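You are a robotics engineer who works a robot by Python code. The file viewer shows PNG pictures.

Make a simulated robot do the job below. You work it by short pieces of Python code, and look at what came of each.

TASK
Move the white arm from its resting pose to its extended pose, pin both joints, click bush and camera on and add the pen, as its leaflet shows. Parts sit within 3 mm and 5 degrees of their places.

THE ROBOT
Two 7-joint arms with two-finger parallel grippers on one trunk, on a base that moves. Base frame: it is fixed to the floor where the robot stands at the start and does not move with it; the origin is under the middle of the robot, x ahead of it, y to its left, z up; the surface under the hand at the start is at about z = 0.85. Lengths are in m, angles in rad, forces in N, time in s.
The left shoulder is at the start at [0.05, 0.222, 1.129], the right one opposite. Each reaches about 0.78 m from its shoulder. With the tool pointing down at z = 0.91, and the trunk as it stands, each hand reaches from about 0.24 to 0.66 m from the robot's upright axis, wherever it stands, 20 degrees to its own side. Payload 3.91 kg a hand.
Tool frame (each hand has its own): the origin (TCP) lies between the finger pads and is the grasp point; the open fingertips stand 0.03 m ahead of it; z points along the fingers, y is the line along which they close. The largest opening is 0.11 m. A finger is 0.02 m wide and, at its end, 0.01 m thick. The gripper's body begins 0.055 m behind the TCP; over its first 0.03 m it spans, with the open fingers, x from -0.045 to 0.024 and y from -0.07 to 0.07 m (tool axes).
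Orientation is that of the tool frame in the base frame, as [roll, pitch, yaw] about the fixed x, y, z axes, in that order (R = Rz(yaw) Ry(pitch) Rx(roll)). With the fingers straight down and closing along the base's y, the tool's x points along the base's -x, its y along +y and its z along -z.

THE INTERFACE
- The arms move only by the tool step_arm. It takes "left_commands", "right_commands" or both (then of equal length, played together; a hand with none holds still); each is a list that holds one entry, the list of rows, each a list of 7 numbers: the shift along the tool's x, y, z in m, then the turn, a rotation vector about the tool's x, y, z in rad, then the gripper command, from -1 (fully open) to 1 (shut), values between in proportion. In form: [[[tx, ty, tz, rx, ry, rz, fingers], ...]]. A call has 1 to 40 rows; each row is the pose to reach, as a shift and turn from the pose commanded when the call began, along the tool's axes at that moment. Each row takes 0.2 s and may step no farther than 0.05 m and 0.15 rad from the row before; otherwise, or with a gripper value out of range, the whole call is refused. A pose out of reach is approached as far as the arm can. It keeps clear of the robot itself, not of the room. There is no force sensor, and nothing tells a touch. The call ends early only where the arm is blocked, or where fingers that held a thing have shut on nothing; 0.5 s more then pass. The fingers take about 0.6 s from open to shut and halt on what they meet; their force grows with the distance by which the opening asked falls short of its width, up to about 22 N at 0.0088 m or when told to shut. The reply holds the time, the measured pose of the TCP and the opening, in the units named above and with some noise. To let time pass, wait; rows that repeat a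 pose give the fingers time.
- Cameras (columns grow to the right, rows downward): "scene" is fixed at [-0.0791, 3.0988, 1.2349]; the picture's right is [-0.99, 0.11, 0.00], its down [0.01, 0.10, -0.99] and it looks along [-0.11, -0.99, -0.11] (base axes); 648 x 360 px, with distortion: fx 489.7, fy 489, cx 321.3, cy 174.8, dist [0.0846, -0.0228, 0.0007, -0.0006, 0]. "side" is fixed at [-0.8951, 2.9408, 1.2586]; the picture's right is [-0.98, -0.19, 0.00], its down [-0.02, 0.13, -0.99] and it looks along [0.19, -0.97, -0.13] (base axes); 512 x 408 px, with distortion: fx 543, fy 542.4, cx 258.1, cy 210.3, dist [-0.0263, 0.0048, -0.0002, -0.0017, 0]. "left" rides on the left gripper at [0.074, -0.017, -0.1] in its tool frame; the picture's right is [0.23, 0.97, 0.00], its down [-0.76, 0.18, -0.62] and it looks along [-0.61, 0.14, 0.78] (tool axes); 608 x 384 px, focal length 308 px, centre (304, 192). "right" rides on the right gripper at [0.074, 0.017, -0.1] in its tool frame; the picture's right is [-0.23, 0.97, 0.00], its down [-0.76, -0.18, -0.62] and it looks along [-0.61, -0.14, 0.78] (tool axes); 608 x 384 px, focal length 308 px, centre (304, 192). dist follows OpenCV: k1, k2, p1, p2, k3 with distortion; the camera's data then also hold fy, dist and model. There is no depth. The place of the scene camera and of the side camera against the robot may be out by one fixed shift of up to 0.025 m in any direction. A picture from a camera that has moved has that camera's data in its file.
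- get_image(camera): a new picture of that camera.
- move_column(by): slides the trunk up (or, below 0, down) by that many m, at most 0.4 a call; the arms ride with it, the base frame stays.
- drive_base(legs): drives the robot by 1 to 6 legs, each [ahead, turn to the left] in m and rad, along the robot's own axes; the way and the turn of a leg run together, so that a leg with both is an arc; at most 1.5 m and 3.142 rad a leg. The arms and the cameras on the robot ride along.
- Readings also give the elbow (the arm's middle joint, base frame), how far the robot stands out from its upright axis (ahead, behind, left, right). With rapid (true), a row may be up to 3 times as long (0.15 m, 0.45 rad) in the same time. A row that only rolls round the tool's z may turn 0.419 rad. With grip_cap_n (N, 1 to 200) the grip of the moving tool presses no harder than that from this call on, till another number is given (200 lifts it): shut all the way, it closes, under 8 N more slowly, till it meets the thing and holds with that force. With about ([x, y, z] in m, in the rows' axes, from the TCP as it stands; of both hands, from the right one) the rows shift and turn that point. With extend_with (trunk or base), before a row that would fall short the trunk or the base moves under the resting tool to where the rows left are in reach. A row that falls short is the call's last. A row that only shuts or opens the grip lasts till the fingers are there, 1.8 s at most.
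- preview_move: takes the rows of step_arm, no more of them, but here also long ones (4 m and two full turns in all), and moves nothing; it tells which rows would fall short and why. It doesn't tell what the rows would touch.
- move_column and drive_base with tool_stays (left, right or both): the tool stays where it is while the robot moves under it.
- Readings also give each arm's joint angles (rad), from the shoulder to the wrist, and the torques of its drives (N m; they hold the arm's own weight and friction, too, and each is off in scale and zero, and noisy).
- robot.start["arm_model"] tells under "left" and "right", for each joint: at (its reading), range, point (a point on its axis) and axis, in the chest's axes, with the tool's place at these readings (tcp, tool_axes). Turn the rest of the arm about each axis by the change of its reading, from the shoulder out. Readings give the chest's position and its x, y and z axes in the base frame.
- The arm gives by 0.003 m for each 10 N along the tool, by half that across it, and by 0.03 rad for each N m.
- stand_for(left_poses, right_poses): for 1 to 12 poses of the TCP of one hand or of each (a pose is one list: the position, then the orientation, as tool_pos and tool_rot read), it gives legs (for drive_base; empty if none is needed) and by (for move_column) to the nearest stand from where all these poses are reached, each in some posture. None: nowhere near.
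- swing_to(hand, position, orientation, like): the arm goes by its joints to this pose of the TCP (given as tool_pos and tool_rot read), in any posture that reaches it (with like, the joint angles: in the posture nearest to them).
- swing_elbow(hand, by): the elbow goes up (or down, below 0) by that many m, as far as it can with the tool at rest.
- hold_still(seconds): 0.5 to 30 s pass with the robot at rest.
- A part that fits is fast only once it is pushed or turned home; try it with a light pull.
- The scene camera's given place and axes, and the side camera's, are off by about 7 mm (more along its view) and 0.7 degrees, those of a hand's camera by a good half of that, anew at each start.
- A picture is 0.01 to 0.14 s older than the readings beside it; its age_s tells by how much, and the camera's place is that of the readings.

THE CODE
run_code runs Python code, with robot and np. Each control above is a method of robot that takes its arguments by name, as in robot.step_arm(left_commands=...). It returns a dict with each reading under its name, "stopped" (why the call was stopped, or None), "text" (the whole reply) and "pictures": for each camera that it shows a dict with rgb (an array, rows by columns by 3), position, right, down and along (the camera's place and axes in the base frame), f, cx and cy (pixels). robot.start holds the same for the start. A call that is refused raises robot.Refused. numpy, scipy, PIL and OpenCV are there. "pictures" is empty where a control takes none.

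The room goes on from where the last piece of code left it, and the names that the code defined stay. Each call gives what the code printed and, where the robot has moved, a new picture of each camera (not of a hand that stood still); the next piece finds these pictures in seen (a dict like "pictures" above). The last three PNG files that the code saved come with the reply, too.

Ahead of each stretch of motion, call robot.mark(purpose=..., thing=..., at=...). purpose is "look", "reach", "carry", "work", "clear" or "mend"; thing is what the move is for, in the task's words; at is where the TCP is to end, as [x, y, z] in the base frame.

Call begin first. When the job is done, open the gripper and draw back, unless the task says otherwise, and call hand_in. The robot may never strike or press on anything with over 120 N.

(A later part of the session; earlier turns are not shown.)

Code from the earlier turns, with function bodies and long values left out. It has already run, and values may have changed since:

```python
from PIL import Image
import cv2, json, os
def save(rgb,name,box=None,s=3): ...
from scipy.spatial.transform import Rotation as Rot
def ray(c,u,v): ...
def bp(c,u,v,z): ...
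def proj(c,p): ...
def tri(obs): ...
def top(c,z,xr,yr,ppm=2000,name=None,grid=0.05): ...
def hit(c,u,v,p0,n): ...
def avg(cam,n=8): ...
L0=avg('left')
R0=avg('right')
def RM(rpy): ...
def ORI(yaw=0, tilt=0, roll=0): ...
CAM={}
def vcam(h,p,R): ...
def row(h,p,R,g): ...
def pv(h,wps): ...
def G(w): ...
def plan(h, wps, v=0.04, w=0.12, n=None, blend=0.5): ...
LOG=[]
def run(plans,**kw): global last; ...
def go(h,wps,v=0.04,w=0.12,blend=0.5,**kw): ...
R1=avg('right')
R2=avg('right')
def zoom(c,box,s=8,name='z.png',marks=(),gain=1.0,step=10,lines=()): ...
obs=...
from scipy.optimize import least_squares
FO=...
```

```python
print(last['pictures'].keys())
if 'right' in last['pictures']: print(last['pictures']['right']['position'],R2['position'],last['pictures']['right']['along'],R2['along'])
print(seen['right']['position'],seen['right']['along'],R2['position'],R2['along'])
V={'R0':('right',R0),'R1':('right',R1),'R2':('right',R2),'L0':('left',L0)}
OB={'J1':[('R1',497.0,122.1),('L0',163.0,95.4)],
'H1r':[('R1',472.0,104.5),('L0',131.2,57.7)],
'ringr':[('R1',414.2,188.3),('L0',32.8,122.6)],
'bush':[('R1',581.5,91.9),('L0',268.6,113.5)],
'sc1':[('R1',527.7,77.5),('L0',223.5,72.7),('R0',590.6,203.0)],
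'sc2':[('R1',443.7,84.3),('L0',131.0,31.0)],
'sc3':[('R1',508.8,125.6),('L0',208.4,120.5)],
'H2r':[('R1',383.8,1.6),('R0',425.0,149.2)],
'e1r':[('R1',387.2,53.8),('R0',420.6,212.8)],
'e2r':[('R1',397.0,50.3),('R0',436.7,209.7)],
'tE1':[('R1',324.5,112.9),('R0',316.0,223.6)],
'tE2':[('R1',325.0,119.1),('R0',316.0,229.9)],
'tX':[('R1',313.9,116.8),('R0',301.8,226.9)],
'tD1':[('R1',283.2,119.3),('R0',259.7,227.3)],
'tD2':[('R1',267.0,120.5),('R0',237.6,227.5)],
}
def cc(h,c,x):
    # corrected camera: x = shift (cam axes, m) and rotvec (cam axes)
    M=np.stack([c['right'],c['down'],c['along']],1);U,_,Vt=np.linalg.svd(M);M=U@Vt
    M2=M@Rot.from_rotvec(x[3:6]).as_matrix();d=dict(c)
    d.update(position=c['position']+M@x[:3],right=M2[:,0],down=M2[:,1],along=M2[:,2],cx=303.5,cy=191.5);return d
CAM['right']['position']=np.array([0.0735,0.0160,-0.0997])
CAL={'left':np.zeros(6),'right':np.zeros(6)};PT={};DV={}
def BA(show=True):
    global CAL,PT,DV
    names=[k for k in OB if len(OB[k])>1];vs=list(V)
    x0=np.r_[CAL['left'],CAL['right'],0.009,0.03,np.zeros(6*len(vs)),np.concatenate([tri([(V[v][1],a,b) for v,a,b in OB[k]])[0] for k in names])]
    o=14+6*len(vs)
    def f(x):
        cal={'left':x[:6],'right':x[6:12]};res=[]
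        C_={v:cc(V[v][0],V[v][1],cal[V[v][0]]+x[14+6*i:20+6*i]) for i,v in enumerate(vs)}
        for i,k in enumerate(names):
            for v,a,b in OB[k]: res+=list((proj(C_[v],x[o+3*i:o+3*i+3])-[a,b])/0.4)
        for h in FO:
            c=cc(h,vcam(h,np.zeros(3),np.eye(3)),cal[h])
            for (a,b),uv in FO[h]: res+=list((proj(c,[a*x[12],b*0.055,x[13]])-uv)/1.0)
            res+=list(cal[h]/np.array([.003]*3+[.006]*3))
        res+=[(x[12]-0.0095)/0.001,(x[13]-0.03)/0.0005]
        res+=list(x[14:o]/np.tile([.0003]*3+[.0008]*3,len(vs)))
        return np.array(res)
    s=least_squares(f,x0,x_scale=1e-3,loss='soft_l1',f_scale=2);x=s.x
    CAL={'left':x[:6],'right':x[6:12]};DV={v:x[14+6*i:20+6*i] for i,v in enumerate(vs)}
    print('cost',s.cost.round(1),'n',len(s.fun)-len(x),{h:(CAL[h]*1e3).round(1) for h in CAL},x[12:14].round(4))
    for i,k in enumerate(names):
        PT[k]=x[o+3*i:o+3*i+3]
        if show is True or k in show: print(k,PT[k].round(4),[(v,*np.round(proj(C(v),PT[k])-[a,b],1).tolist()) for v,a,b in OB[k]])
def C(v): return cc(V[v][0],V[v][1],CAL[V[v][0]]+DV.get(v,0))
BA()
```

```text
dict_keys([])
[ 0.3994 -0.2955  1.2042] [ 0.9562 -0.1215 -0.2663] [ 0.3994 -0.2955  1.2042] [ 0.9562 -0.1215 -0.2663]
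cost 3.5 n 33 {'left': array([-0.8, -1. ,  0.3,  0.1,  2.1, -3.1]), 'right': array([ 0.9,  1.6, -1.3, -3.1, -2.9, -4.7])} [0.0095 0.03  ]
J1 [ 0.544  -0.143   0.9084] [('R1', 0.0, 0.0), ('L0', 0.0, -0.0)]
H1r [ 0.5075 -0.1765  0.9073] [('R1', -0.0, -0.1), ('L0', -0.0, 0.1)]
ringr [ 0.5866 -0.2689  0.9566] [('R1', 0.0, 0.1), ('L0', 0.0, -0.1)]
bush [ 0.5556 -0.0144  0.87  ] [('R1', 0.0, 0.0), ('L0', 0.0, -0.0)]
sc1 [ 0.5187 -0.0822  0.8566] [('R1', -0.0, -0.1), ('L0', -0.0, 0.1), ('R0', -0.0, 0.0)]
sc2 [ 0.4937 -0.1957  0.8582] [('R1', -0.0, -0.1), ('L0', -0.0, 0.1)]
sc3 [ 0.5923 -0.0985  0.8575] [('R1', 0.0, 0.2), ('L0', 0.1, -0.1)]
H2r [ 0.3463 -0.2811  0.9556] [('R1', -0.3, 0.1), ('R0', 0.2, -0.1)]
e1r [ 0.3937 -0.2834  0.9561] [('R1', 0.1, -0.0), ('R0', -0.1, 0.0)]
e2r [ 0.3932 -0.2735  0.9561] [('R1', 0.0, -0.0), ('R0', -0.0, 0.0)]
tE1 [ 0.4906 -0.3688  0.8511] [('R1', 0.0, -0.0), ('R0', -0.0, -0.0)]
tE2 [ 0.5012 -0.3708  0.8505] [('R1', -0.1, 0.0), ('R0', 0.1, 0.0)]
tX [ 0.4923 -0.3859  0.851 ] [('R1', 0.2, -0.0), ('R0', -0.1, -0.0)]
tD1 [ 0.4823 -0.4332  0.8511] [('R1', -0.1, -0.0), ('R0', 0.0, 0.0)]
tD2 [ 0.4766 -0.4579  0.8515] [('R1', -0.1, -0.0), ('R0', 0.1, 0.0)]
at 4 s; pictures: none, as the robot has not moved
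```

```python
c=C('R1')
J2r=np.mean([bp(c,u,v,0.956) for u,v in ((387.2,53.8),(397.0,50.3),(388.8,63.3),(398.3,59.9))],0)
J1=PT['J1'];ring=bp(c,414.2,188.3,0.956)
B2=bp(c,425.7,77.0,0.942);B1=bp(C('L0'),126.3,72.7,0.894)
tg=bp(c,222.7,128.9,0.87)
stud=bp(c,411.2,163.5,0.968)
def pol(a,b): d=(b-a)[:2];return round(np.linalg.norm(d),4),round(np.degrees(np.arctan2(d[1],d[0])),2)
print('J2',J2r,pol(J1,J2r),'ring',pol(J2r,ring),'H1',pol(J1,PT['H1r']),'H2',pol(J2r,PT['H2r']),'B2',B2,pol(J2r,B2),'B1',B1,pol(J1,B1),'tg',tg,pol(J1,tg),'stud',stud,pol(J2r,stud))
print(pol(PT['sc1'],PT['sc2']),pol(PT['tX'],PT['tD2']),pol(J1,PT['tD2']))
for z in (0.885,0.89): print([bp(c,u,v,z).round(4) for u,v in ((209.3,201.2),(221.3,200.2),(226,211),(214.5,212.4))])
print([bp(c,u,v,0.85).round(4) for u,v in ((213.8,188.8),(224.7,187.7))])
print('pen',bp(C('R0'),602,114,0.89),'top',[bp(c,582,7,z).round(3) for z in (0.98,1.0,1.02)], 'pin',bp(C('L0'),275.5,2,0.91))
top(c,0.956,(0.32,0.63),(-0.38,-0.12),4000,'a.png',grid=0.02);
top(c,0.908,(0.34,0.60),(-0.33,-0.05),4000,'b.png',grid=0.02);
```

```text
J2 [ 0.39847899 -0.27827241  0.956     ] (np.float64(0.1987), np.float64(-137.09)) ring (np.float64(0.1888), np.float64(2.87)) H1 (np.float64(0.0496), np.float64(-137.43)) H2 (np.float64(0.0523), np.float64(-176.91)) B2 [ 0.43641926 -0.24273963  0.942     ] (np.float64(0.052), np.float64(43.12)) B1 [ 0.53202189 -0.19013751  0.894     ] (np.float64(0.0487), np.float64(-104.27)) tg [ 0.46162058 -0.52241327  0.87      ] (np.float64(0.3883), np.float64(-102.25)) stud [ 0.53235675 -0.27223976  0.968     ] (np.float64(0.134), np.float64(2.58))
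(np.float64(0.1162), np.float64(-102.41)) (np.float64(0.0737), np.float64(-102.25)) (np.float64(0.3221), np.float64(-102.07))
[array([ 0.5784, -0.6038,  0.885 ]), array([ 0.5825, -0.5823,  0.885 ]), array([ 0.6091, -0.5863,  0.885 ]), array([ 0.6062, -0.608 ,  0.885 ])]
[array([ 0.5746, -0.6005,  0.89  ]), array([ 0.5786, -0.5793,  0.89  ]), array([ 0.6049, -0.5832,  0.89  ]), array([ 0.6021, -0.6047,  0.89  ])]
[array([ 0.5792, -0.6038,  0.85  ]), array([ 0.5827, -0.5833,  0.85  ])]
pen [ 0.38907397 -0.1363475   0.89      ] top [array([ 0.395, -0.12 ,  0.98 ]), array([ 0.387, -0.134,  1.   ]), array([ 0.38 , -0.148,  1.02 ])] pin [ 0.41591513 -0.02646683  0.91      ]
at 4 s; pictures: a.png, b.png
```

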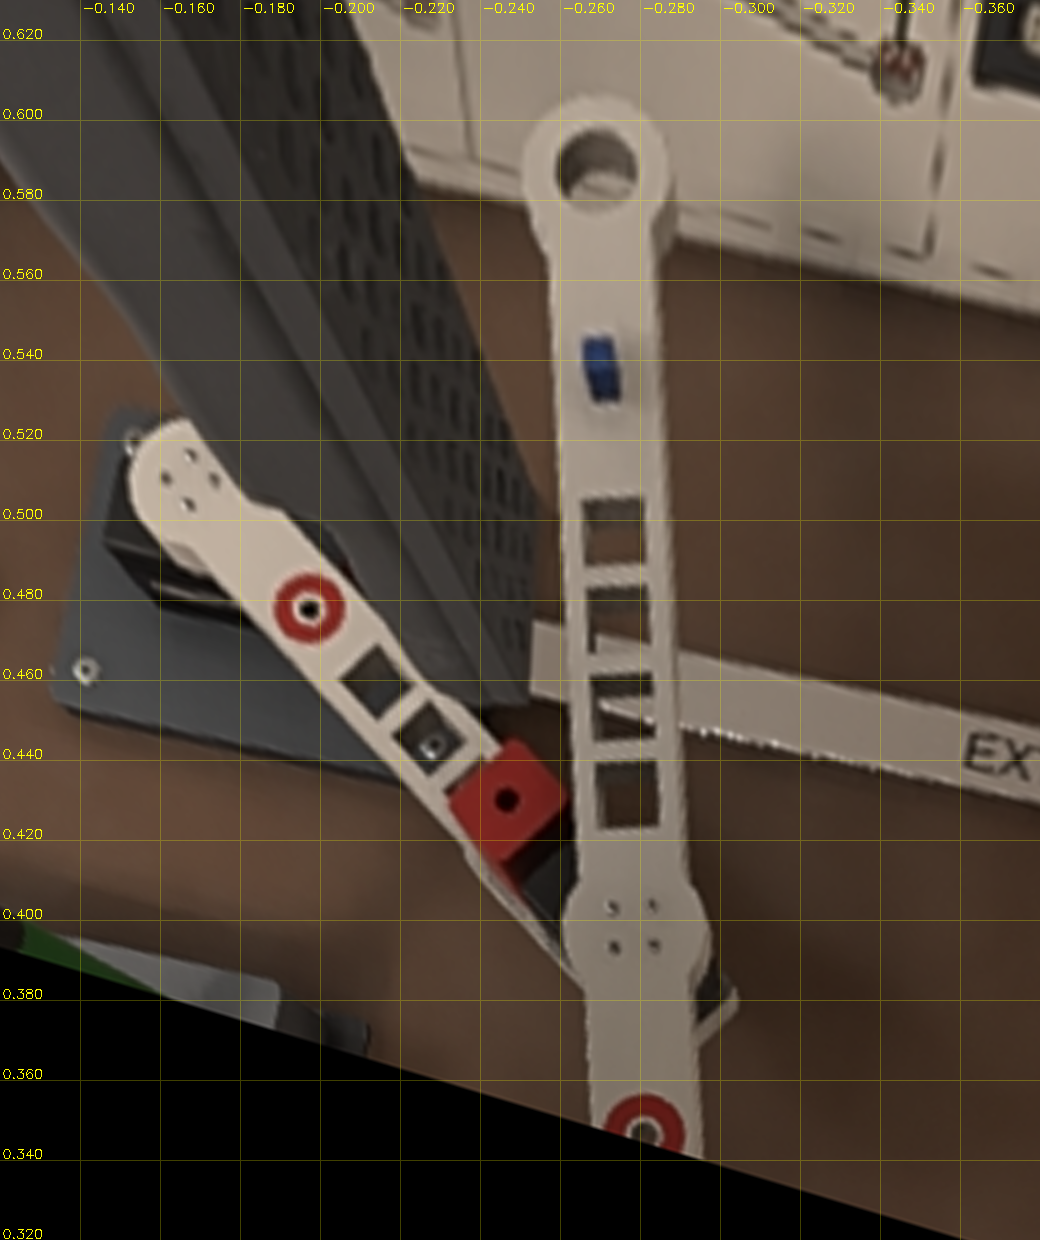

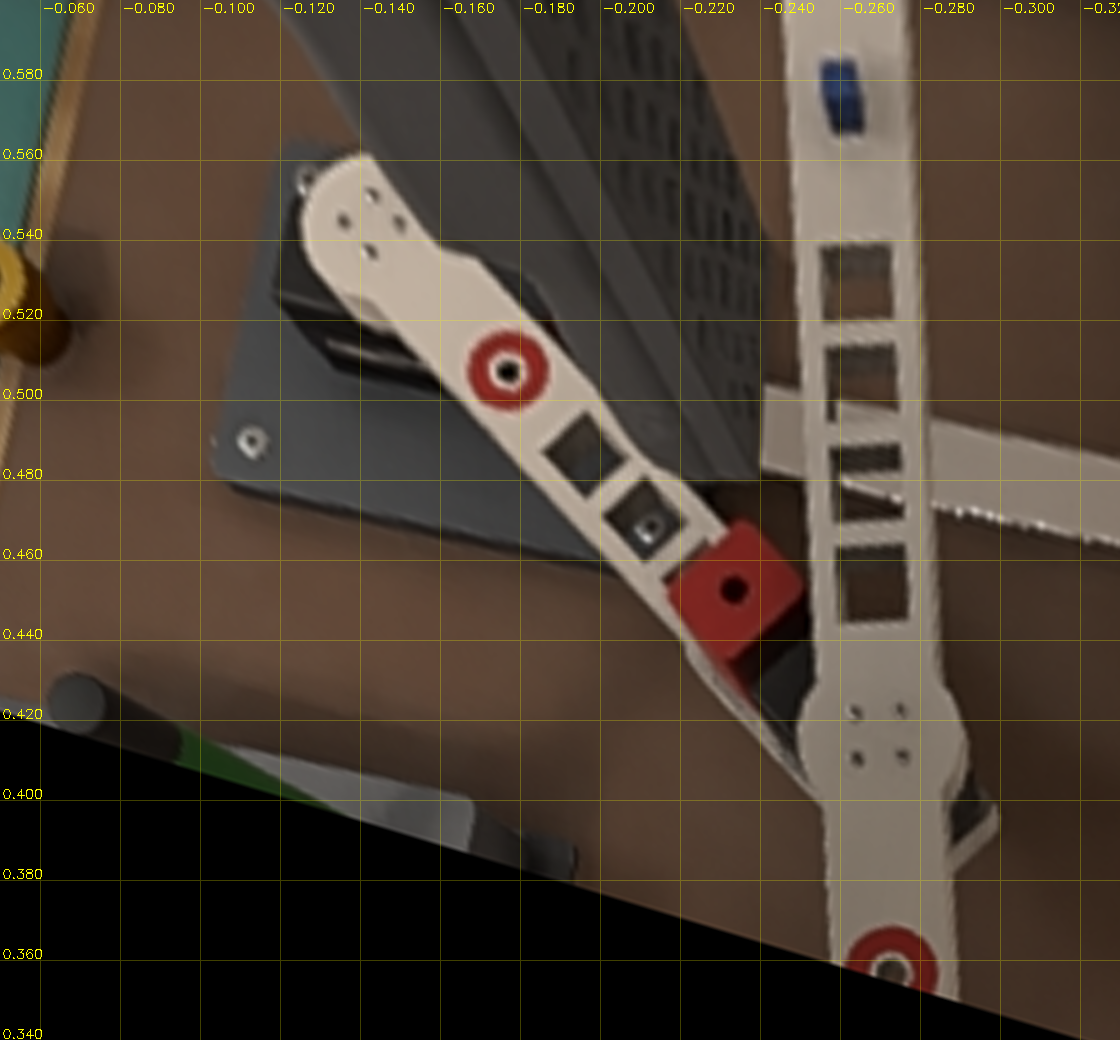

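```python
def dirv(a): return np.array([np.cos(np.radians(a)),np.sin(np.radians(a)),0])
def Z(p,z): return np.array([p[0],p[1],z],float)
def snap(name,h='right'):
    V[name]=(h,avg(h)); return C(name)
gp=J2r+0.085*dirv(2.87)
robot.mark(purpose='reach',thing='white arm',at=Z(gp,0.962).tolist())
r=go('right',[(Z(gp,1.06)+[0.005,-0.004,0],ORI(2.87,5),G(0.062)),(Z(gp,1.02),ORI(2.87),G(0.056))])
c=snap('R3')
p=np.array(r['right_tool_pos']);R=RM(r['right_tool_rot']);print((R.T@(V['R3'][1]['position']-p)).round(4))
zoom(c,(0,0,608,270),3,'a.png',gain=1.4,step=20,marks=[proj(c,x) for x in (ring,stud,B2,B1,PT['H1r'],PT['J1'],PT['tE1'],PT['sc2'])]);
```

```text
right rows 8 pos [ 0.4807 -0.2747  1.0202] err mm [-2.7 -0.7  0.2] rot err deg [0.26 0.01 0.09] w 0.0551 elbow [0.2324, -0.4046, 1.2794] 
  q [-0.817, 2.445, 0.693, 1.569, 2.154, -1.286, 0.482] tq [11.39, 2.76, 4.79, -3.33, -0.11, -0.04, 0.04]
stopped None t 6.0 base [0.0003, -0.0021, -0.001] chest [-0.0014, -0.0011, 1.1296]
[ 0.0729  0.0163 -0.1007]
at 6 s; pictures: scene, right, side, a.png
```

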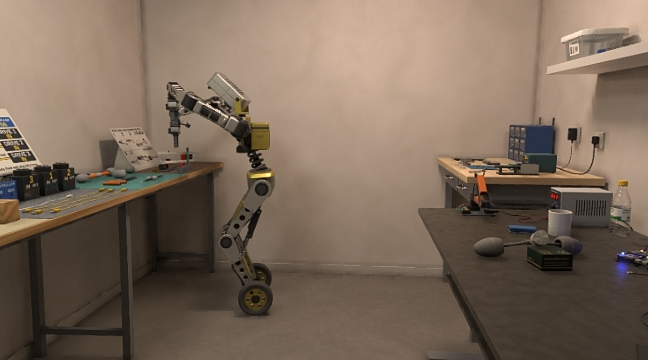

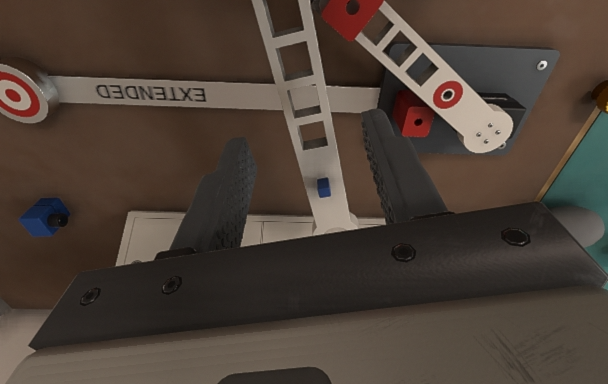

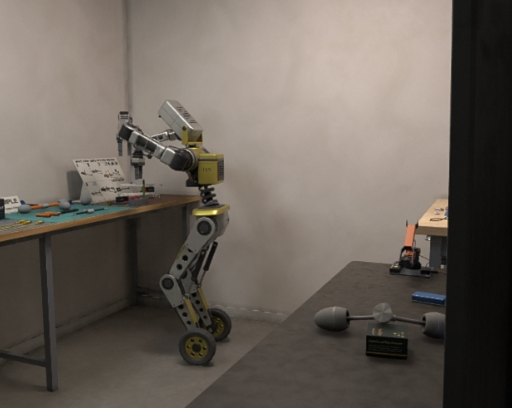

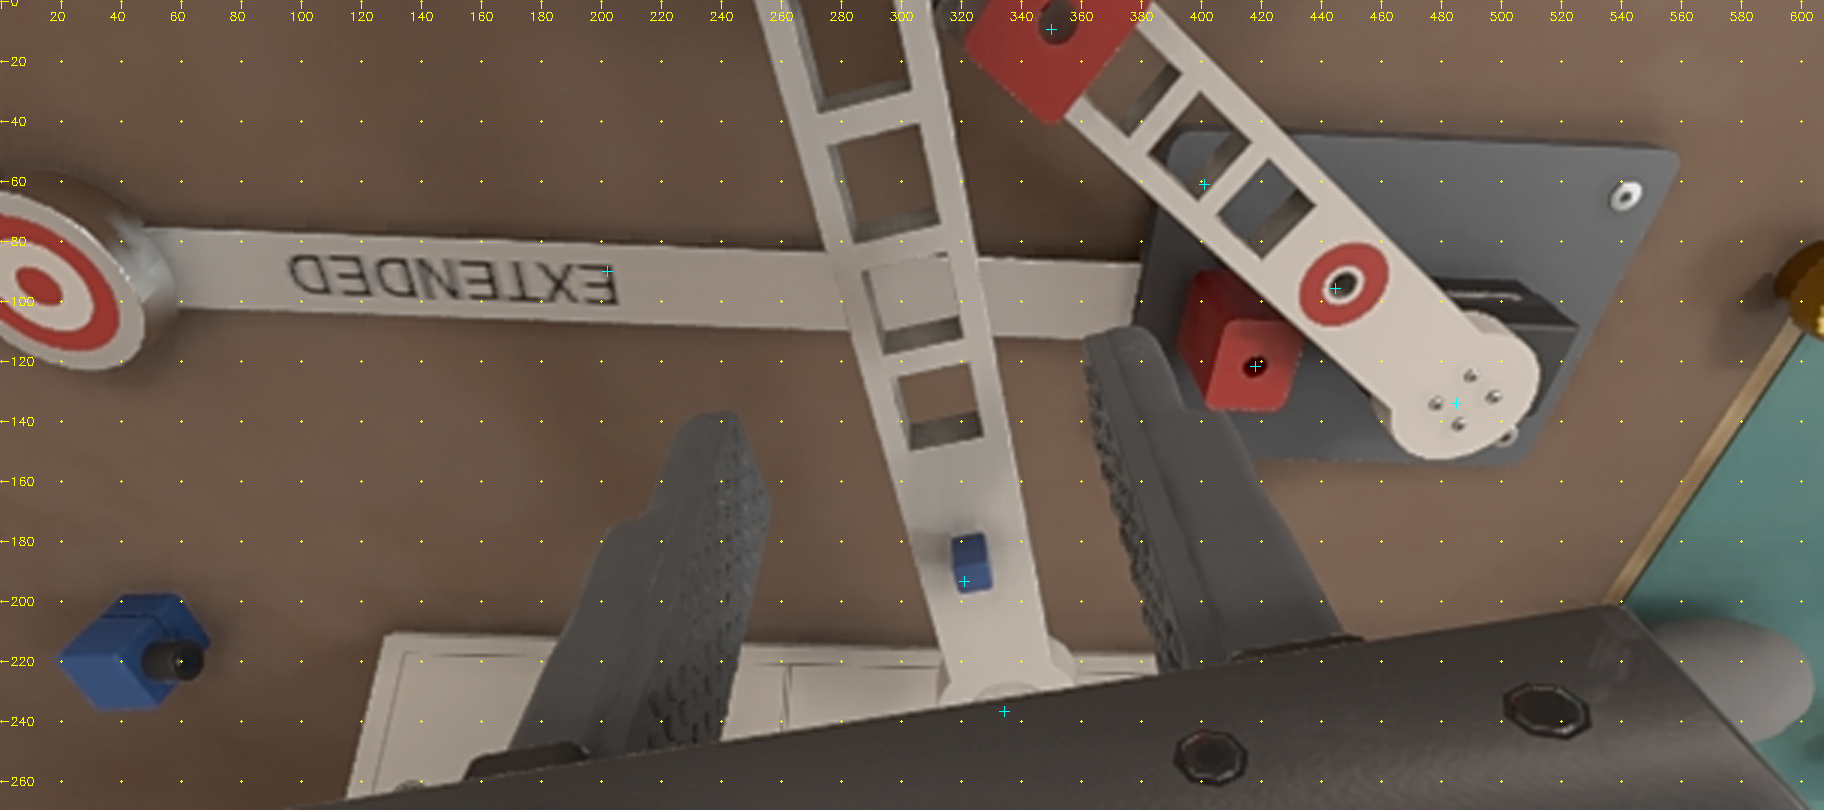

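```python
print(last['text'])
zoom(c,(310,0,570,205),7,'a.png',gain=1.3)
zoom(c,(0,55,220,130),8,'b.png',gain=1.3)
zoom(c,(0,185,140,250),12,'c.png',gain=1.8);
```

```text
clock: 6.0
left_tool_pos: [0.4386, 0.0108, 1.1754]
left_tool_rot: [3.141, -0.001, 3.141]
left_width: 0.1103
left_joint angles: [2.072, 0.168, -1.501, 1.232, -1.14, 1.866, -1.995]
left_joint torques: [11.55, 1.31, 4.56, -2.04, -0.17, 0.14, -0.28]
left_elbow: [0.3082, 0.2516, 1.2726]
right_tool_pos: [0.4807, -0.2747, 1.0202]
right_tool_rot: [3.137, 0.0, -3.09]
right_width: 0.0551
right_joint angles: [-0.817, 2.445, 0.693, 1.569, 2.154, -1.286, 0.482]
right_joint torques: [11.39, 2.76, 4.79, -3.33, -0.11, -0.04, 0.04]
right_elbow: [0.2324, -0.4046, 1.2794]
right joints allow a turn about the tool's z of: [2.618, -3.491]
trunk travel left (down, up): [-0.371, 0.111]
robot x, y, heading: [0.0003, -0.0021, -0.001]
stands out: [0.529, 0.293, 0.315, 0.478]
chest position: [-0.0014, -0.0011, 1.1296]
chest axes: [[1.0, 0.0, 0.0], [0.0, 1.0, 0.0], [0.0, 0.0, 1.0]]
at 6 s; pictures: a.png, b.png, c.png
```

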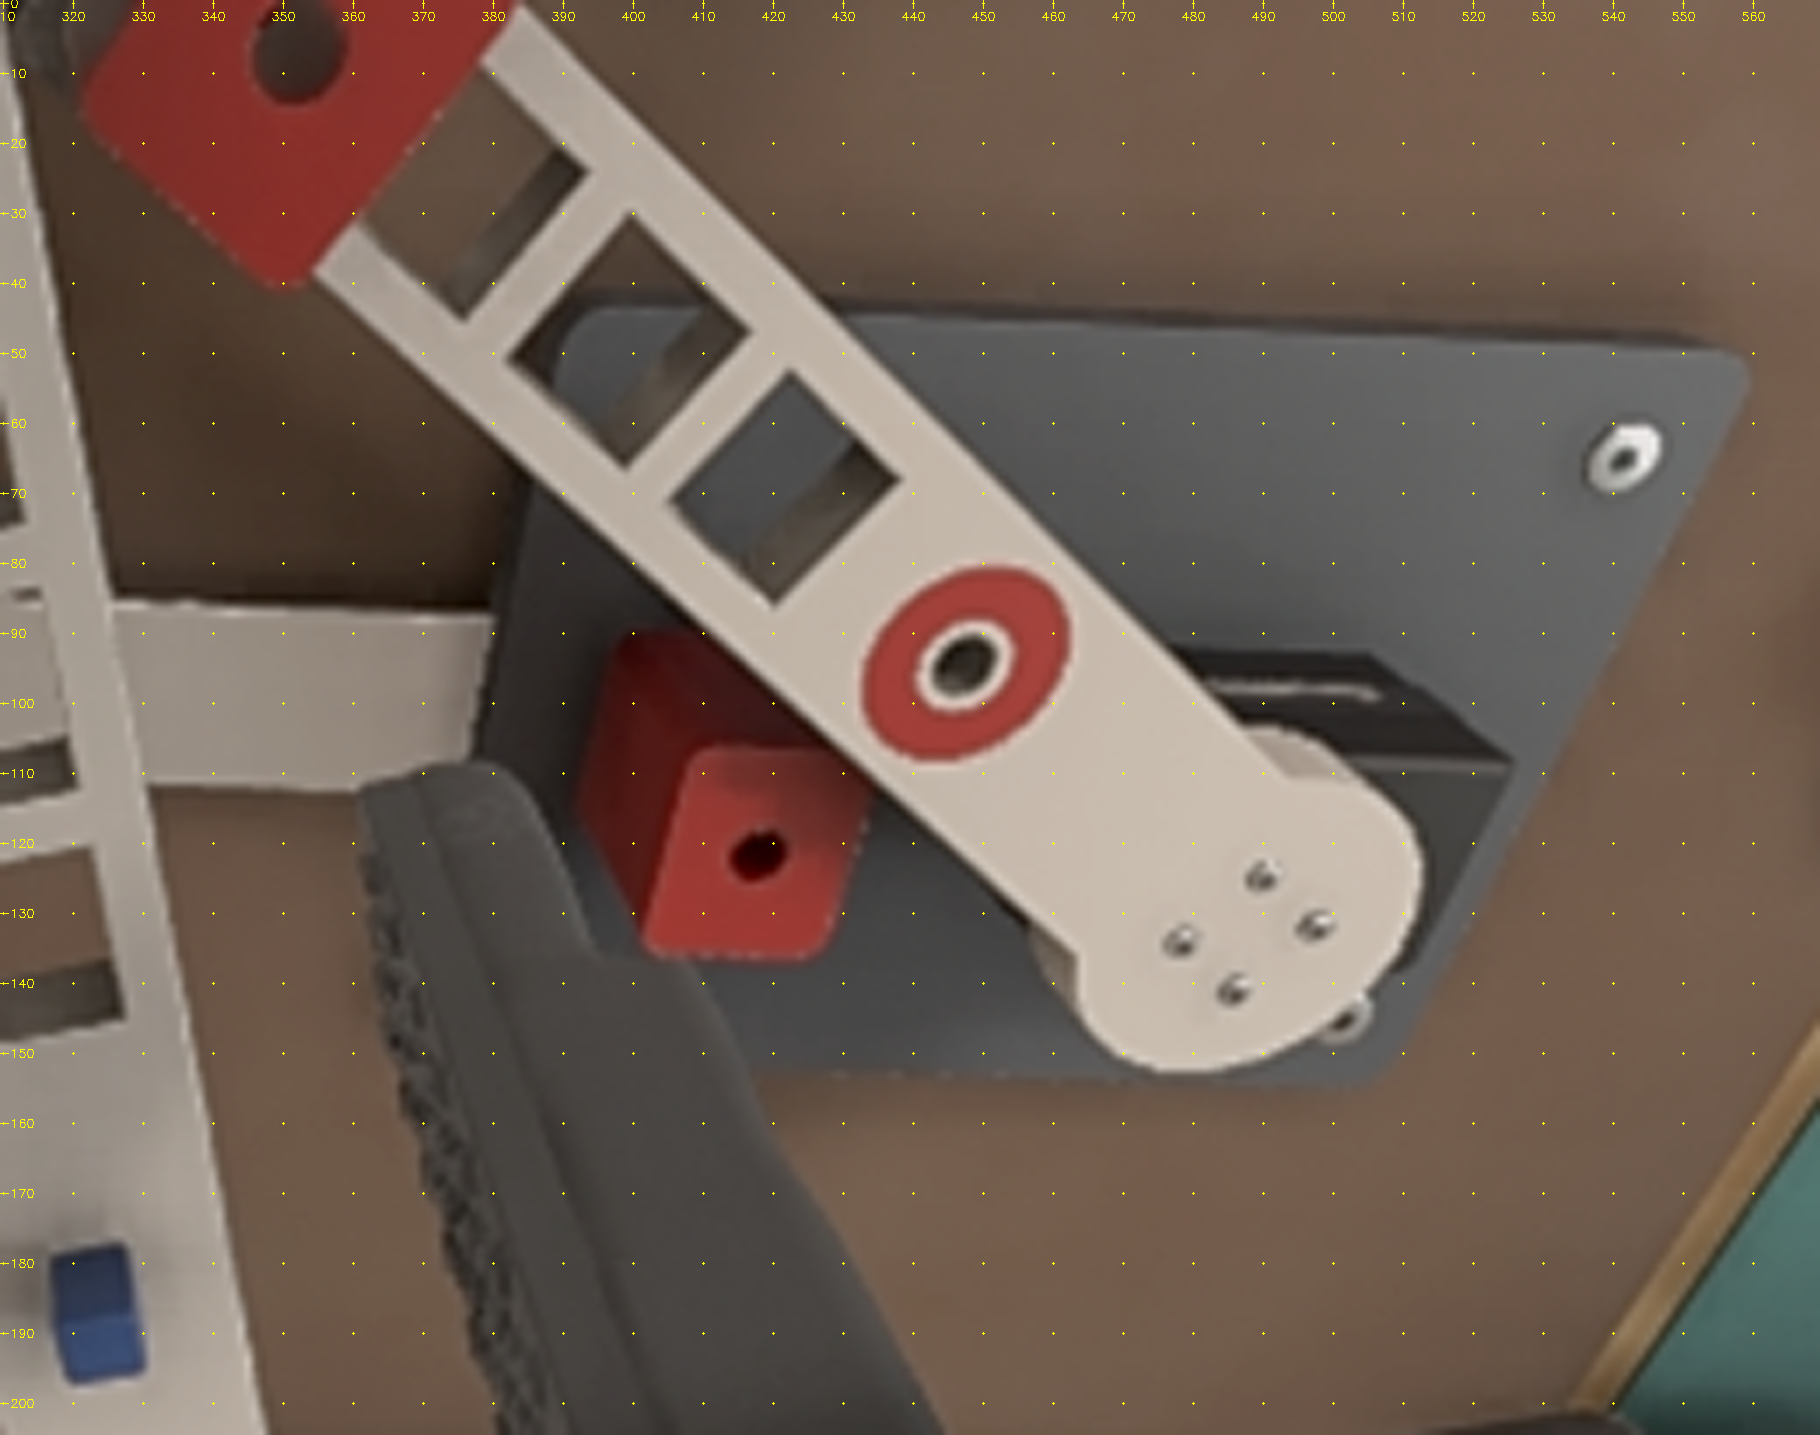

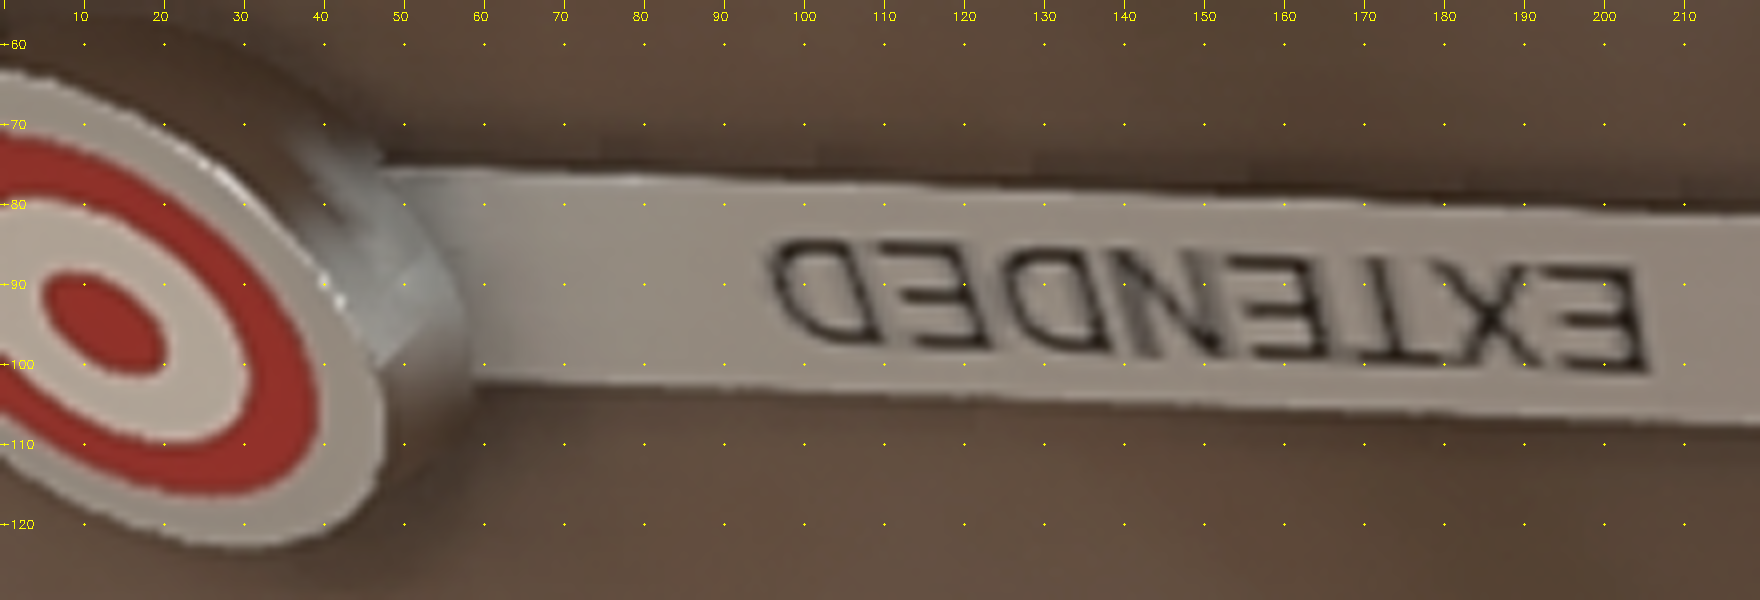

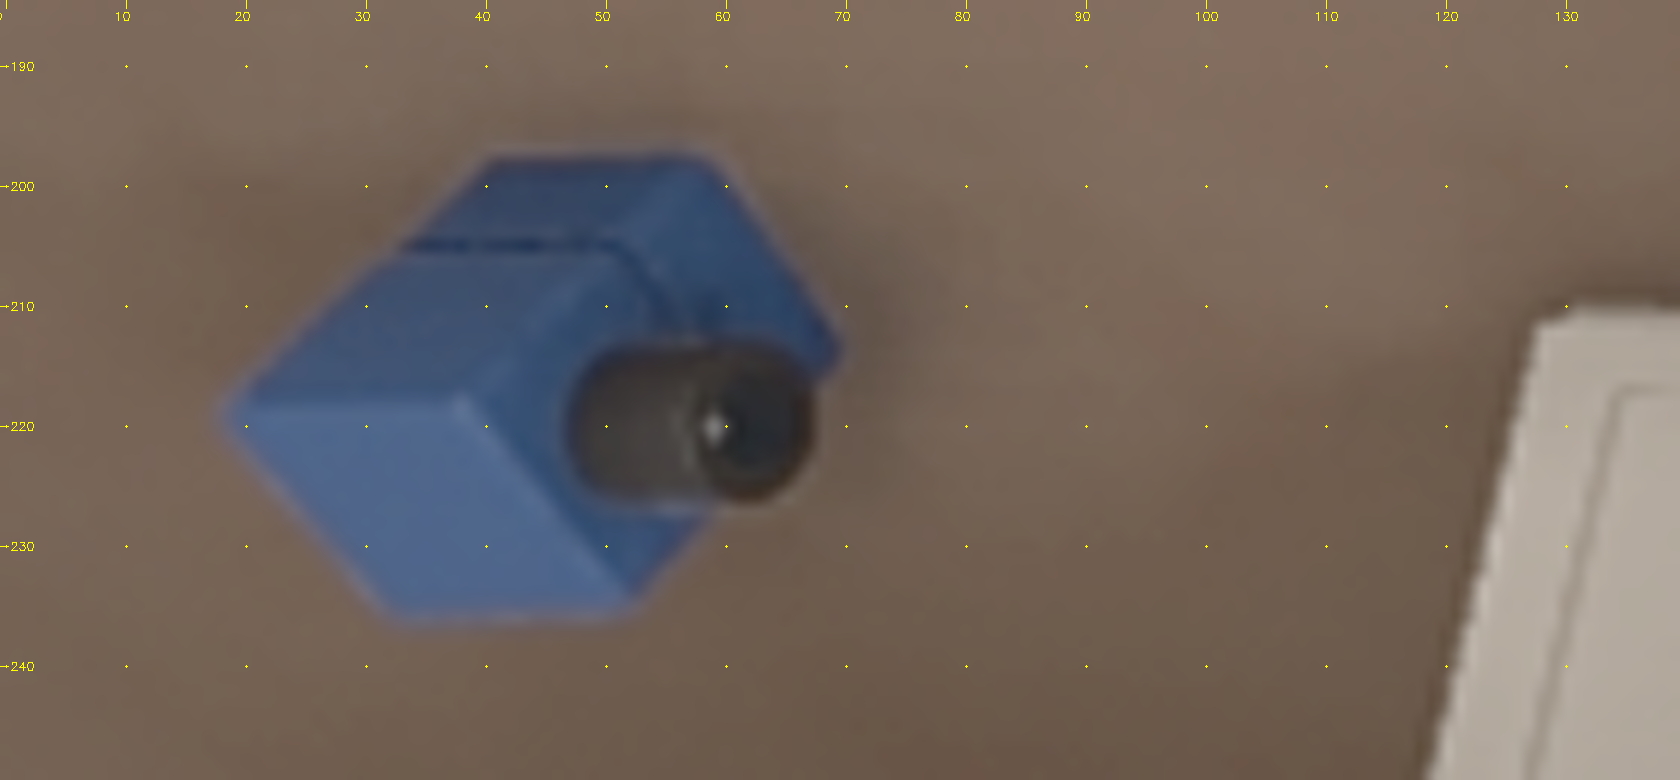

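```python
def add(v,**k):
    for n,(a,b) in k.items():
        OB[n]=[o for o in OB.get(n,[]) if o[0]!=v]+[(v,a,b)]
add('R3',J1=(487.9,132.8),H1r=(447.4,94.5),sc1=(541.4,65.0),sc3=(501.3,145.2),tE1=(203,88.4),tE2=(205,100.6),tX=(185.7,94.0),tD1=(131.7,92.3),tD2=(102.7,91.2),B1=(418,121.7),B2r=(352.3,6.8),tg=(12.5,95.0),studr=(324,192.3),
    ca=(18,218.5),cb=(38.3,218),cc=(52.5,235.5),cd=(32,236.5),ce=(40.3,197.7),cf=(58.7,197.2))
add('R1',B2r=(425.7,77.0),tg=(222.7,128.9),studr=(411.2,163.3),ca=(209.3,201.2),cb=(221.3,200.2),cc=(226,211.3),cd=(214.3,212.4),ce=(213.8,188.8),cf=(224.7,187.7))
add('L0',B1=(126.5,72.6))
BA()
```

```text
cost 12.2 n 61 {'left': array([-1.2, -0.5,  0.3,  3.3,  4.6, -3.9]), 'right': array([ 0.3,  1.8, -1.3, -2.5,  1. , -6.7])} [0.0095 0.03  ]
J1 [ 0.5423 -0.1418  0.9097] [('R1', 0.2, -0.1), ('L0', 0.1, -0.2), ('R3', -0.1, 0.2)]
H1r [ 0.5064 -0.1755  0.9083] [('R1', 0.1, -0.0), ('L0', -0.0, 0.0), ('R3', -0.1, 0.0)]
ringr [ 0.5858 -0.2676  0.9569] [('R1', 0.0, 0.0), ('L0', 0.0, -0.0)]
bush [ 0.5534 -0.0138  0.8719] [('R1', 0.0, 0.1), ('L0', 0.0, -0.1)]
sc1 [ 0.5168 -0.0814  0.8582] [('R1', 0.1, -0.2), ('L0', 0.1, -0.1), ('R0', 0.2, 0.1), ('R3', -0.2, 0.1)]
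sc2 [ 0.4926 -0.1947  0.8592] [('R1', -0.0, -0.0), ('L0', -0.0, 0.0)]
sc3 [ 0.5903 -0.0975  0.8591] [('R1', 0.0, 0.2), ('L0', 0.0, -0.1), ('R3', -0.0, -0.0)]
H2r [ 0.3457 -0.2808  0.9564] [('R1', -0.4, 0.1), ('R0', 0.2, -0.1)]
e1r [ 0.3931 -0.2829  0.9567] [('R1', 0.0, -0.0), ('R0', -0.0, 0.0)]
e2r [ 0.3925 -0.273   0.9567] [('R1', -0.0, 0.0), ('R0', 0.0, -0.0)]
tE1 [ 0.4897 -0.3673  0.8521] [('R1', 0.1, -0.1), ('R0', 0.0, -0.1), ('R3', -0.1, 0.1)]
tE2 [ 0.5007 -0.3696  0.8514] [('R1', -0.1, 0.1), ('R0', -0.1, 0.1), ('R3', 0.1, -0.2)]
tX [ 0.4919 -0.3846  0.8516] [('R1', 0.2, 0.1), ('R0', -0.2, -0.0), ('R3', 0.0, -0.0)]
tD1 [ 0.4823 -0.4318  0.8513] [('R1', -0.0, 0.1), ('R0', 0.0, -0.0), ('R3', -0.0, -0.0)]
tD2 [ 0.4769 -0.4567  0.8516] [('R1', -0.0, 0.1), ('R0', 0.0, -0.0), ('R3', 0.0, -0.1)]
B1 [ 0.5324 -0.19    0.8929] [('R3', -0.0, -0.4), ('L0', -0.2, 0.6)]
B2r [ 0.4353 -0.2423  0.9433] [('R3', 0.0, -0.0), ('R1', -0.1, 0.1)]
tg [ 0.4627 -0.522   0.8681] [('R3', 0.0, -0.0), ('R1', -0.0, 0.1)]
studr [ 0.5334 -0.2707  0.9663] [('R3', -0.0, -0.1), ('R1', 0.0, 0.2)]
ca [ 0.581  -0.6039  0.8819] [('R3', -0.0, -0.0), ('R1', 0.0, 0.0)]
cb [ 0.5844 -0.5821  0.8818] [('R3', 0.0, 0.2), ('R1', -0.1, -0.3)]
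cc [ 0.6126 -0.587   0.8805] [('R3', 0.0, 0.2), ('R1', -0.1, -0.4)]
cd [ 0.6079 -0.6078  0.8827] [('R3', 0.0, 0.0), ('R1', -0.0, -0.1)]
ce [ 0.5814 -0.6037  0.8466] [('R3', 0.0, 0.1), ('R1', -0.0, -0.2)]
cf [ 0.5852 -0.5835  0.8455] [('R3', 0.0, 0.2), ('R1', -0.0, -0.4)]
at 6 s; pictures: none, as the robot has not moved
```

```python
c=C('R1');ZL2=0.9567
J2r=np.mean([bp(c,u,v,ZL2) for u,v in ((387.2,53.8),(397.0,50.3),(388.8,63.3),(398.3,59.9))],0)
J1=PT['J1'];L1,a1=pol(J1,J2r);L2,a2=pol(J2r,PT['ringr']);LT,aT=pol(J1,PT['tg'])
print(J2r,L1,a1,L2,a2,LT,aT,pol(J2r,PT['studr']),pol(PT['H2r'],PT['ringr']))
gp=J2r+0.085*dirv(a2)
def armpose(t1,t2,d=0.085,z=0.962): return Z(J1+L1*dirv(t1)+d*dirv(t2),z),ORI(t2)
pv('right',[(*armpose(a1+(aT-a1)*s,a2+(aT-a2)*s),0) for s in np.linspace(0,1,8)])
robot.mark(purpose='reach',thing='white arm',at=Z(gp,0.962).tolist())
pl=plan('right',[(Z(gp,0.962),ORI(a2),G(0.05))],v=0.025)
pl+=[(Z(gp,0.962),ORI(a2),1.0)]
r=run({'right':pl})
c=snap('R4')
zoom(c,(0,0,608,270),3,'a.png',gain=1.4,step=20,marks=[proj(c,PT[x]) for x in ('studr','B1','H1r','J1','tE1','sc2')]);
```

```text
[ 0.39780177 -0.27771788  0.9567    ] 0.1984 -136.77 0.1883 3.07 0.3884 -101.83 (np.float64(0.1358), np.float64(2.98)) (np.float64(0.2405), np.float64(3.14))
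every row is in reach
right rows 5 pos [ 0.482  -0.2737  0.9626] err mm [-0.7 -0.5  0.6] rot err deg [-0.03 -0.   -0.11] w 0.0259 elbow [0.2482, -0.4034, 1.2574] 
  q [-0.92, 2.452, 0.656, 1.604, 2.091, -1.15, 0.517] tq [11.23, 2.83, 4.45, -2.93, -0.12, -0.02, 0.07]
stopped None t 7.7 base [0.0003, -0.0021, -0.001] chest [-0.0014, -0.0011, 1.1296]
at 8 s; pictures: scene, right, side, a.png
```

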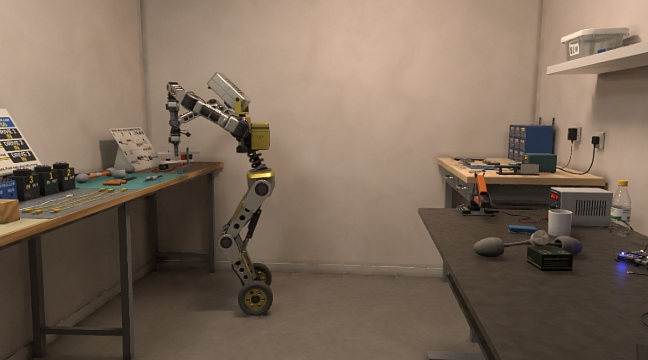

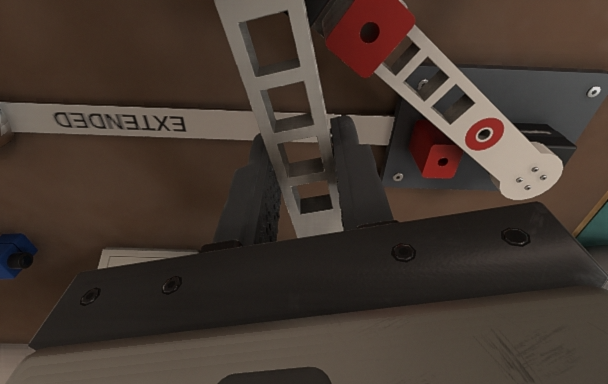

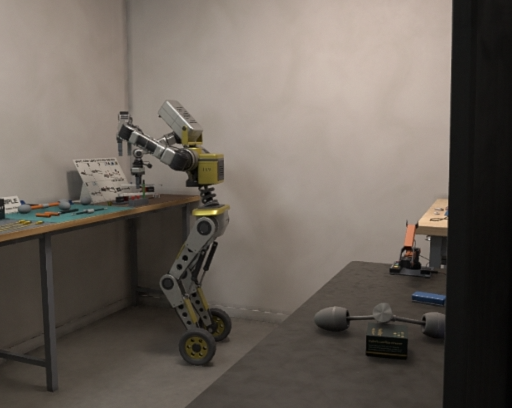

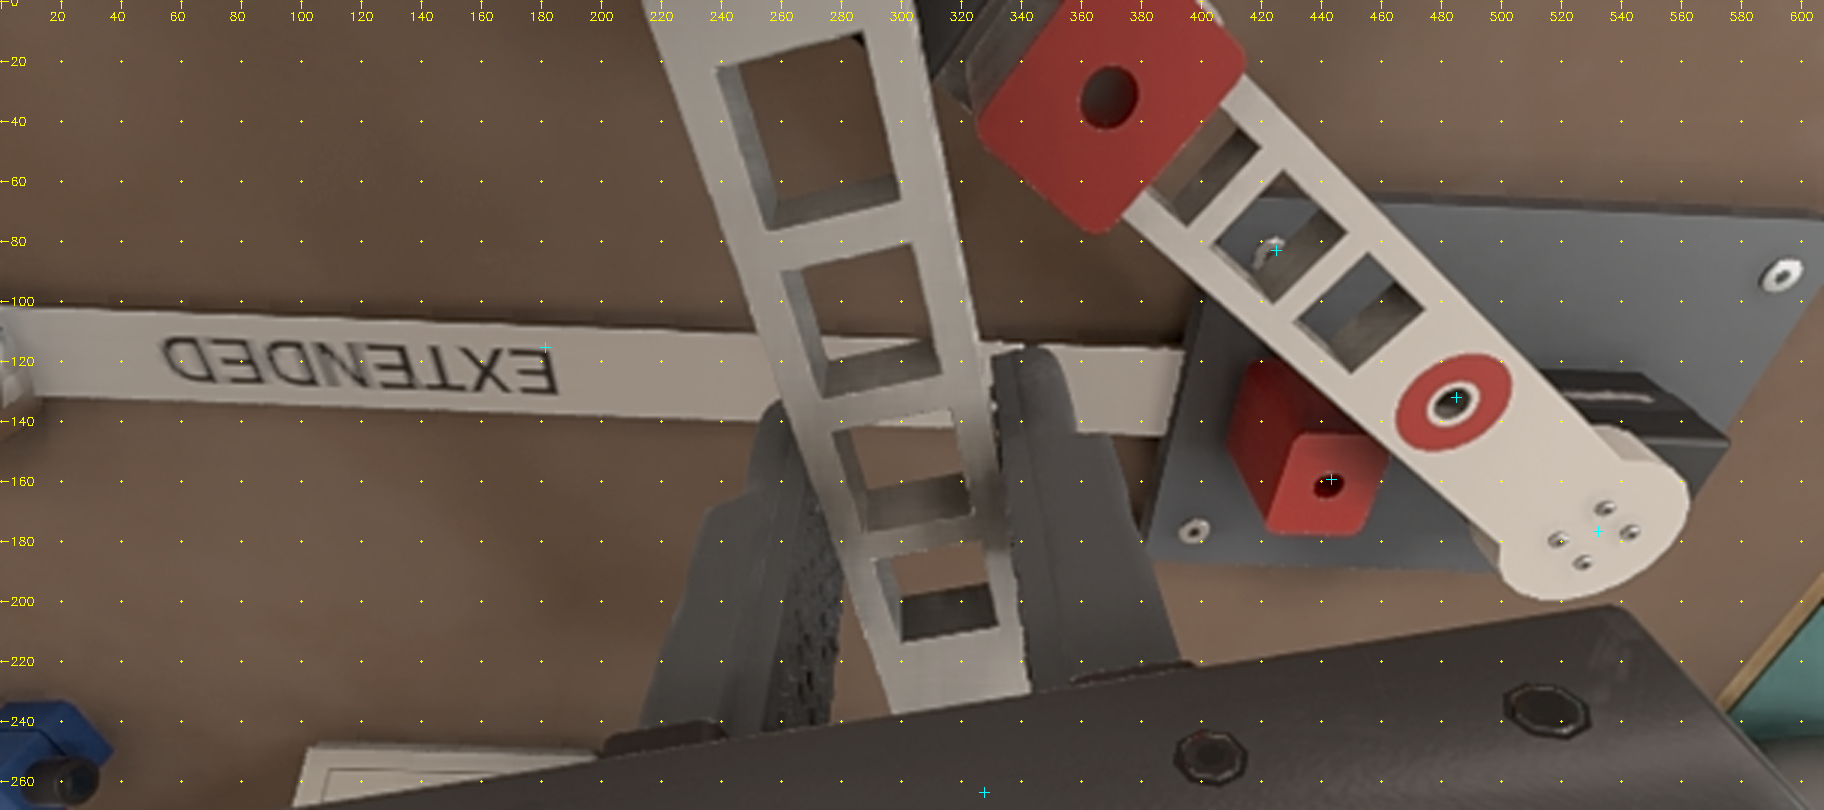

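```python
RD={'R0':robot.start,'L0':robot.start,'R1':LOG[0][2],'R2':LOG[1][2],'R3':LOG[2][2],'R4':LOG[3][2]}
for v in V:
    h,cr=V[v];p=np.array(RD[v][h+'_tool_pos']);R=RM(RD[v][h+'_tool_rot']);print(v,(R.T@(cr['position']-p)).round(4),(R.T@cr['along']).round(4),(R.T@cr['right']).round(4))
def blob(c,u,v,r=6,mode='dark',thr=None):
    u0,v0=int(round(u)),int(round(v));x0,y0=max(u0-r,0),max(v0-r,0)
    a=c['rgb'][y0:v0+r+1,x0:u0+r+1].astype(np.float32);s=6
    a=cv2.resize(a,None,fx=s,fy=s,interpolation=cv2.INTER_CUBIC)
    g={'dark':-a[...,0],'red':a[...,0]/(a[...,1]+a[...,2]+20),'notred':-a[...,0]/(a[...,1]+a[...,2]+20),'g':-a[...,1]}[mode]
    iy,ix=int((v-y0+.5)*s),int((u-x0+.5)*s)
    t=thr if thr is not None else (g[iy,ix]+np.percentile(g,15))/2
    n,l=cv2.connectedComponents((g>t).astype(np.uint8));m=l==l[iy,ix]
    from scipy.ndimage import binary_fill_holes
    m=binary_fill_holes(m);yy,xx=np.nonzero(m)
    return (round((xx.mean()+.5)/s-.5+x0,2),round((yy.mean()+.5)/s-.5+y0,2))
c=C('R4');print(blob(c,369,32,16),blob(c,442.5,161,9),blob(c,484,134,14,'notred'))
add('R4',B2r=blob(c,369,32,16),B1=blob(c,442.5,161,9),H1r=blob(c,484,134,14,'notred'),J1=(530.9,178.1),sc1=(593.6,91.8),tX=(160.9,123.1),tD2=(62.8,119.6))
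import copy
VRAW=dict(V)
BA(show=['J1','B1','B2r'])
def fromtool(h,cr,rd):
    d=dict(cr);d.update(vcam(h,np.array(rd[h+'_tool_pos']),RM(rd[h+'_tool_rot'])));return d
V={v:(h,fromtool(h,cr,RD[v])) for v,(h,cr) in VRAW.items()}
BA(show=['J1','B1','B2r'])
```

```text
R0 [ 0.0735  0.0155 -0.0991] [-0.6054 -0.1416  0.7832] [-2.266e-01  9.740e-01  9.000e-04]
R1 [ 0.0729  0.0161 -0.0994] [-0.6059 -0.1421  0.7828] [-0.2259  0.9742  0.0021]
R2 [ 0.0741  0.0166 -0.1007] [-0.6049 -0.1417  0.7836] [-2.276e-01  9.738e-01  2.000e-04]
L0 [ 0.0721 -0.0187 -0.1002] [-0.6078  0.1412  0.7815] [2.270e-01 9.739e-01 5.000e-04]
R3 [ 0.0729  0.0163 -0.1007] [-0.6044 -0.1401  0.7844] [-2.260e-01  9.742e-01 -3.000e-04]
R4 [ 0.0729  0.0164 -0.0993] [-0.6059 -0.1423  0.7827] [-0.227   0.9739  0.0013]
(np.float64(369.3), np.float64(32.07)) (np.float64(442.67), np.float64(161.36)) (np.float64(483.9), np.float64(134.17))
cost 16.7 n 75 {'left': array([-1.2, -1. ,  0.3,  0.1,  4.9, -4.3]), 'right': array([ 0.4,  1.4, -1.4, -4.9,  0.3, -6.1])} [0.0095 0.03  ]
J1 [ 0.5435 -0.1418  0.9091] [('R1', 0.2, -0.1), ('L0', 0.1, -0.3), ('R3', -0.3, 0.1), ('R4', 0.1, 0.1)]
B1 [ 0.5336 -0.1901  0.8925] [('R3', -0.0, -0.2), ('L0', -0.2, 0.6), ('R4', 0.0, -0.1)]
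B2r [ 0.4359 -0.2424  0.9432] [('R3', 0.1, -0.1), ('R1', -0.0, 0.0), ('R4', -0.1, 0.1)]
cost 12.9 n 75 {'left': array([-0.6, -1. ,  0.2, -0.3,  1. , -4.5]), 'right': array([ 0.8,  1.7, -1.3, -2.7, -2. , -5.2])} [0.0095 0.03  ]
J1 [ 0.5431 -0.1428  0.9093] [('R1', 0.0, -0.2), ('L0', 0.1, -0.3), ('R3', -0.1, 0.2), ('R4', 0.0, 0.1)]
B1 [ 0.533 -0.191  0.893] [('R3', 0.1, -0.2), ('L0', -0.2, 0.5), ('R4', -0.0, -0.1)]
B2r [ 0.4356 -0.2428  0.9436] [('R3', 0.0, 0.0), ('R1', -0.0, 0.0), ('R4', 0.0, -0.0)]
at 8 s; pictures: none, as the robot has not moved
```

```python
def snap(name,h='right'):
    cr=avg(h);VRAW[name]=(h,cr);RD[name]={k:v for k,v in last.items() if k!='pictures'};V[name]=(h,fromtool(h,cr,last));return C(name)
c=C('R1');ZL2=PT['e1r'][2]
J2r=np.mean([bp(c,u,v,ZL2) for u,v in ((387.2,53.8),(397.0,50.3),(388.8,63.3),(398.3,59.9))],0)
J1=PT['J1'];L1,a1=pol(J1,J2r);L2,a2=pol(J2r,PT['ringr']);LT,aT=pol(J1,PT['tg'])
dg=(np.array(last['right_tool_pos'])-J2r)@dirv(a2)
print(J2r,L1,a1,L2,a2,LT,aT,dg,pol(J1,PT['B1']),pol(J1,PT['H1r']),pol(J1,PT['B2r']))
N=22;pl=[]
ss=lambda s:(lambda t:t*t*(3-2*t))(min(max(s,0),1))
for i in range(1,N+1):
    s=i/N
    pl.append((*armpose(a1+(aT-a1)*ss(s/0.85),a2+(aT-a2)*ss(s),dg+0.0005),1.0))
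robot.mark(purpose='work',thing='white arm',at=pl[-1][0].tolist())
r=run({'right':pl})
c=snap('R5');cl=snap('L1','left')
def AP(d,z,s=0): return Z(J1+d*dirv(aT)+s*dirv(aT+90),z)
def outline(c):
    return [proj(c,np.array([AP(0.018,0.909,s),AP(0.13,0.909,s)])) for s in (-.013,.013)]+[proj(c,np.array([AP(L1-0.063,ZL2,s),AP(L1+0.17,ZL2,s)])) for s in (-.013,.013)]
zoom(c,(100,0,500,270),4,'a.png',gain=1.4,step=20,lines=[proj(c,np.array([AP(L1+0.02,ZL2,s),AP(L1+0.12,ZL2,s)])) for s in (-.013,.013)]);
zoom(cl,(0,0,240,140),7,'b.png',gain=1.3,marks=[proj(cl,x) for x in (J1,AP(0.049,0.909),AP(L1-0.052,ZL2))],lines=outline(cl)[:2]);
```

```text
[ 0.39781754 -0.27811202  0.95727603] 0.1986 -137.04 0.1886 2.85 0.3887 -102.02 0.08429770748702237 (np.float64(0.0493), np.float64(-101.89)) (np.float64(0.0493), np.float64(-137.07)) (np.float64(0.1469), np.float64(-137.09))
right rows 22 pos [ 0.4834 -0.4203  0.9619] err mm [-0.7 -0.4 -0.1] rot err deg [0.26 0.1  0.06] w 0.026 elbow [0.2174, -0.4275, 1.2644] 
  q [-0.812, 2.353, 0.321, 1.372, 2.271, -1.131, 1.864] tq [10.08, 5.17, 4.0, -2.8, 0.38, 0.25, 0.23]
stopped None t 12.4 base [0.0003, -0.0021, -0.001] chest [-0.0017, -0.0012, 1.1296]
at 12 s; pictures: scene, right, side, a.png, b.png
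```

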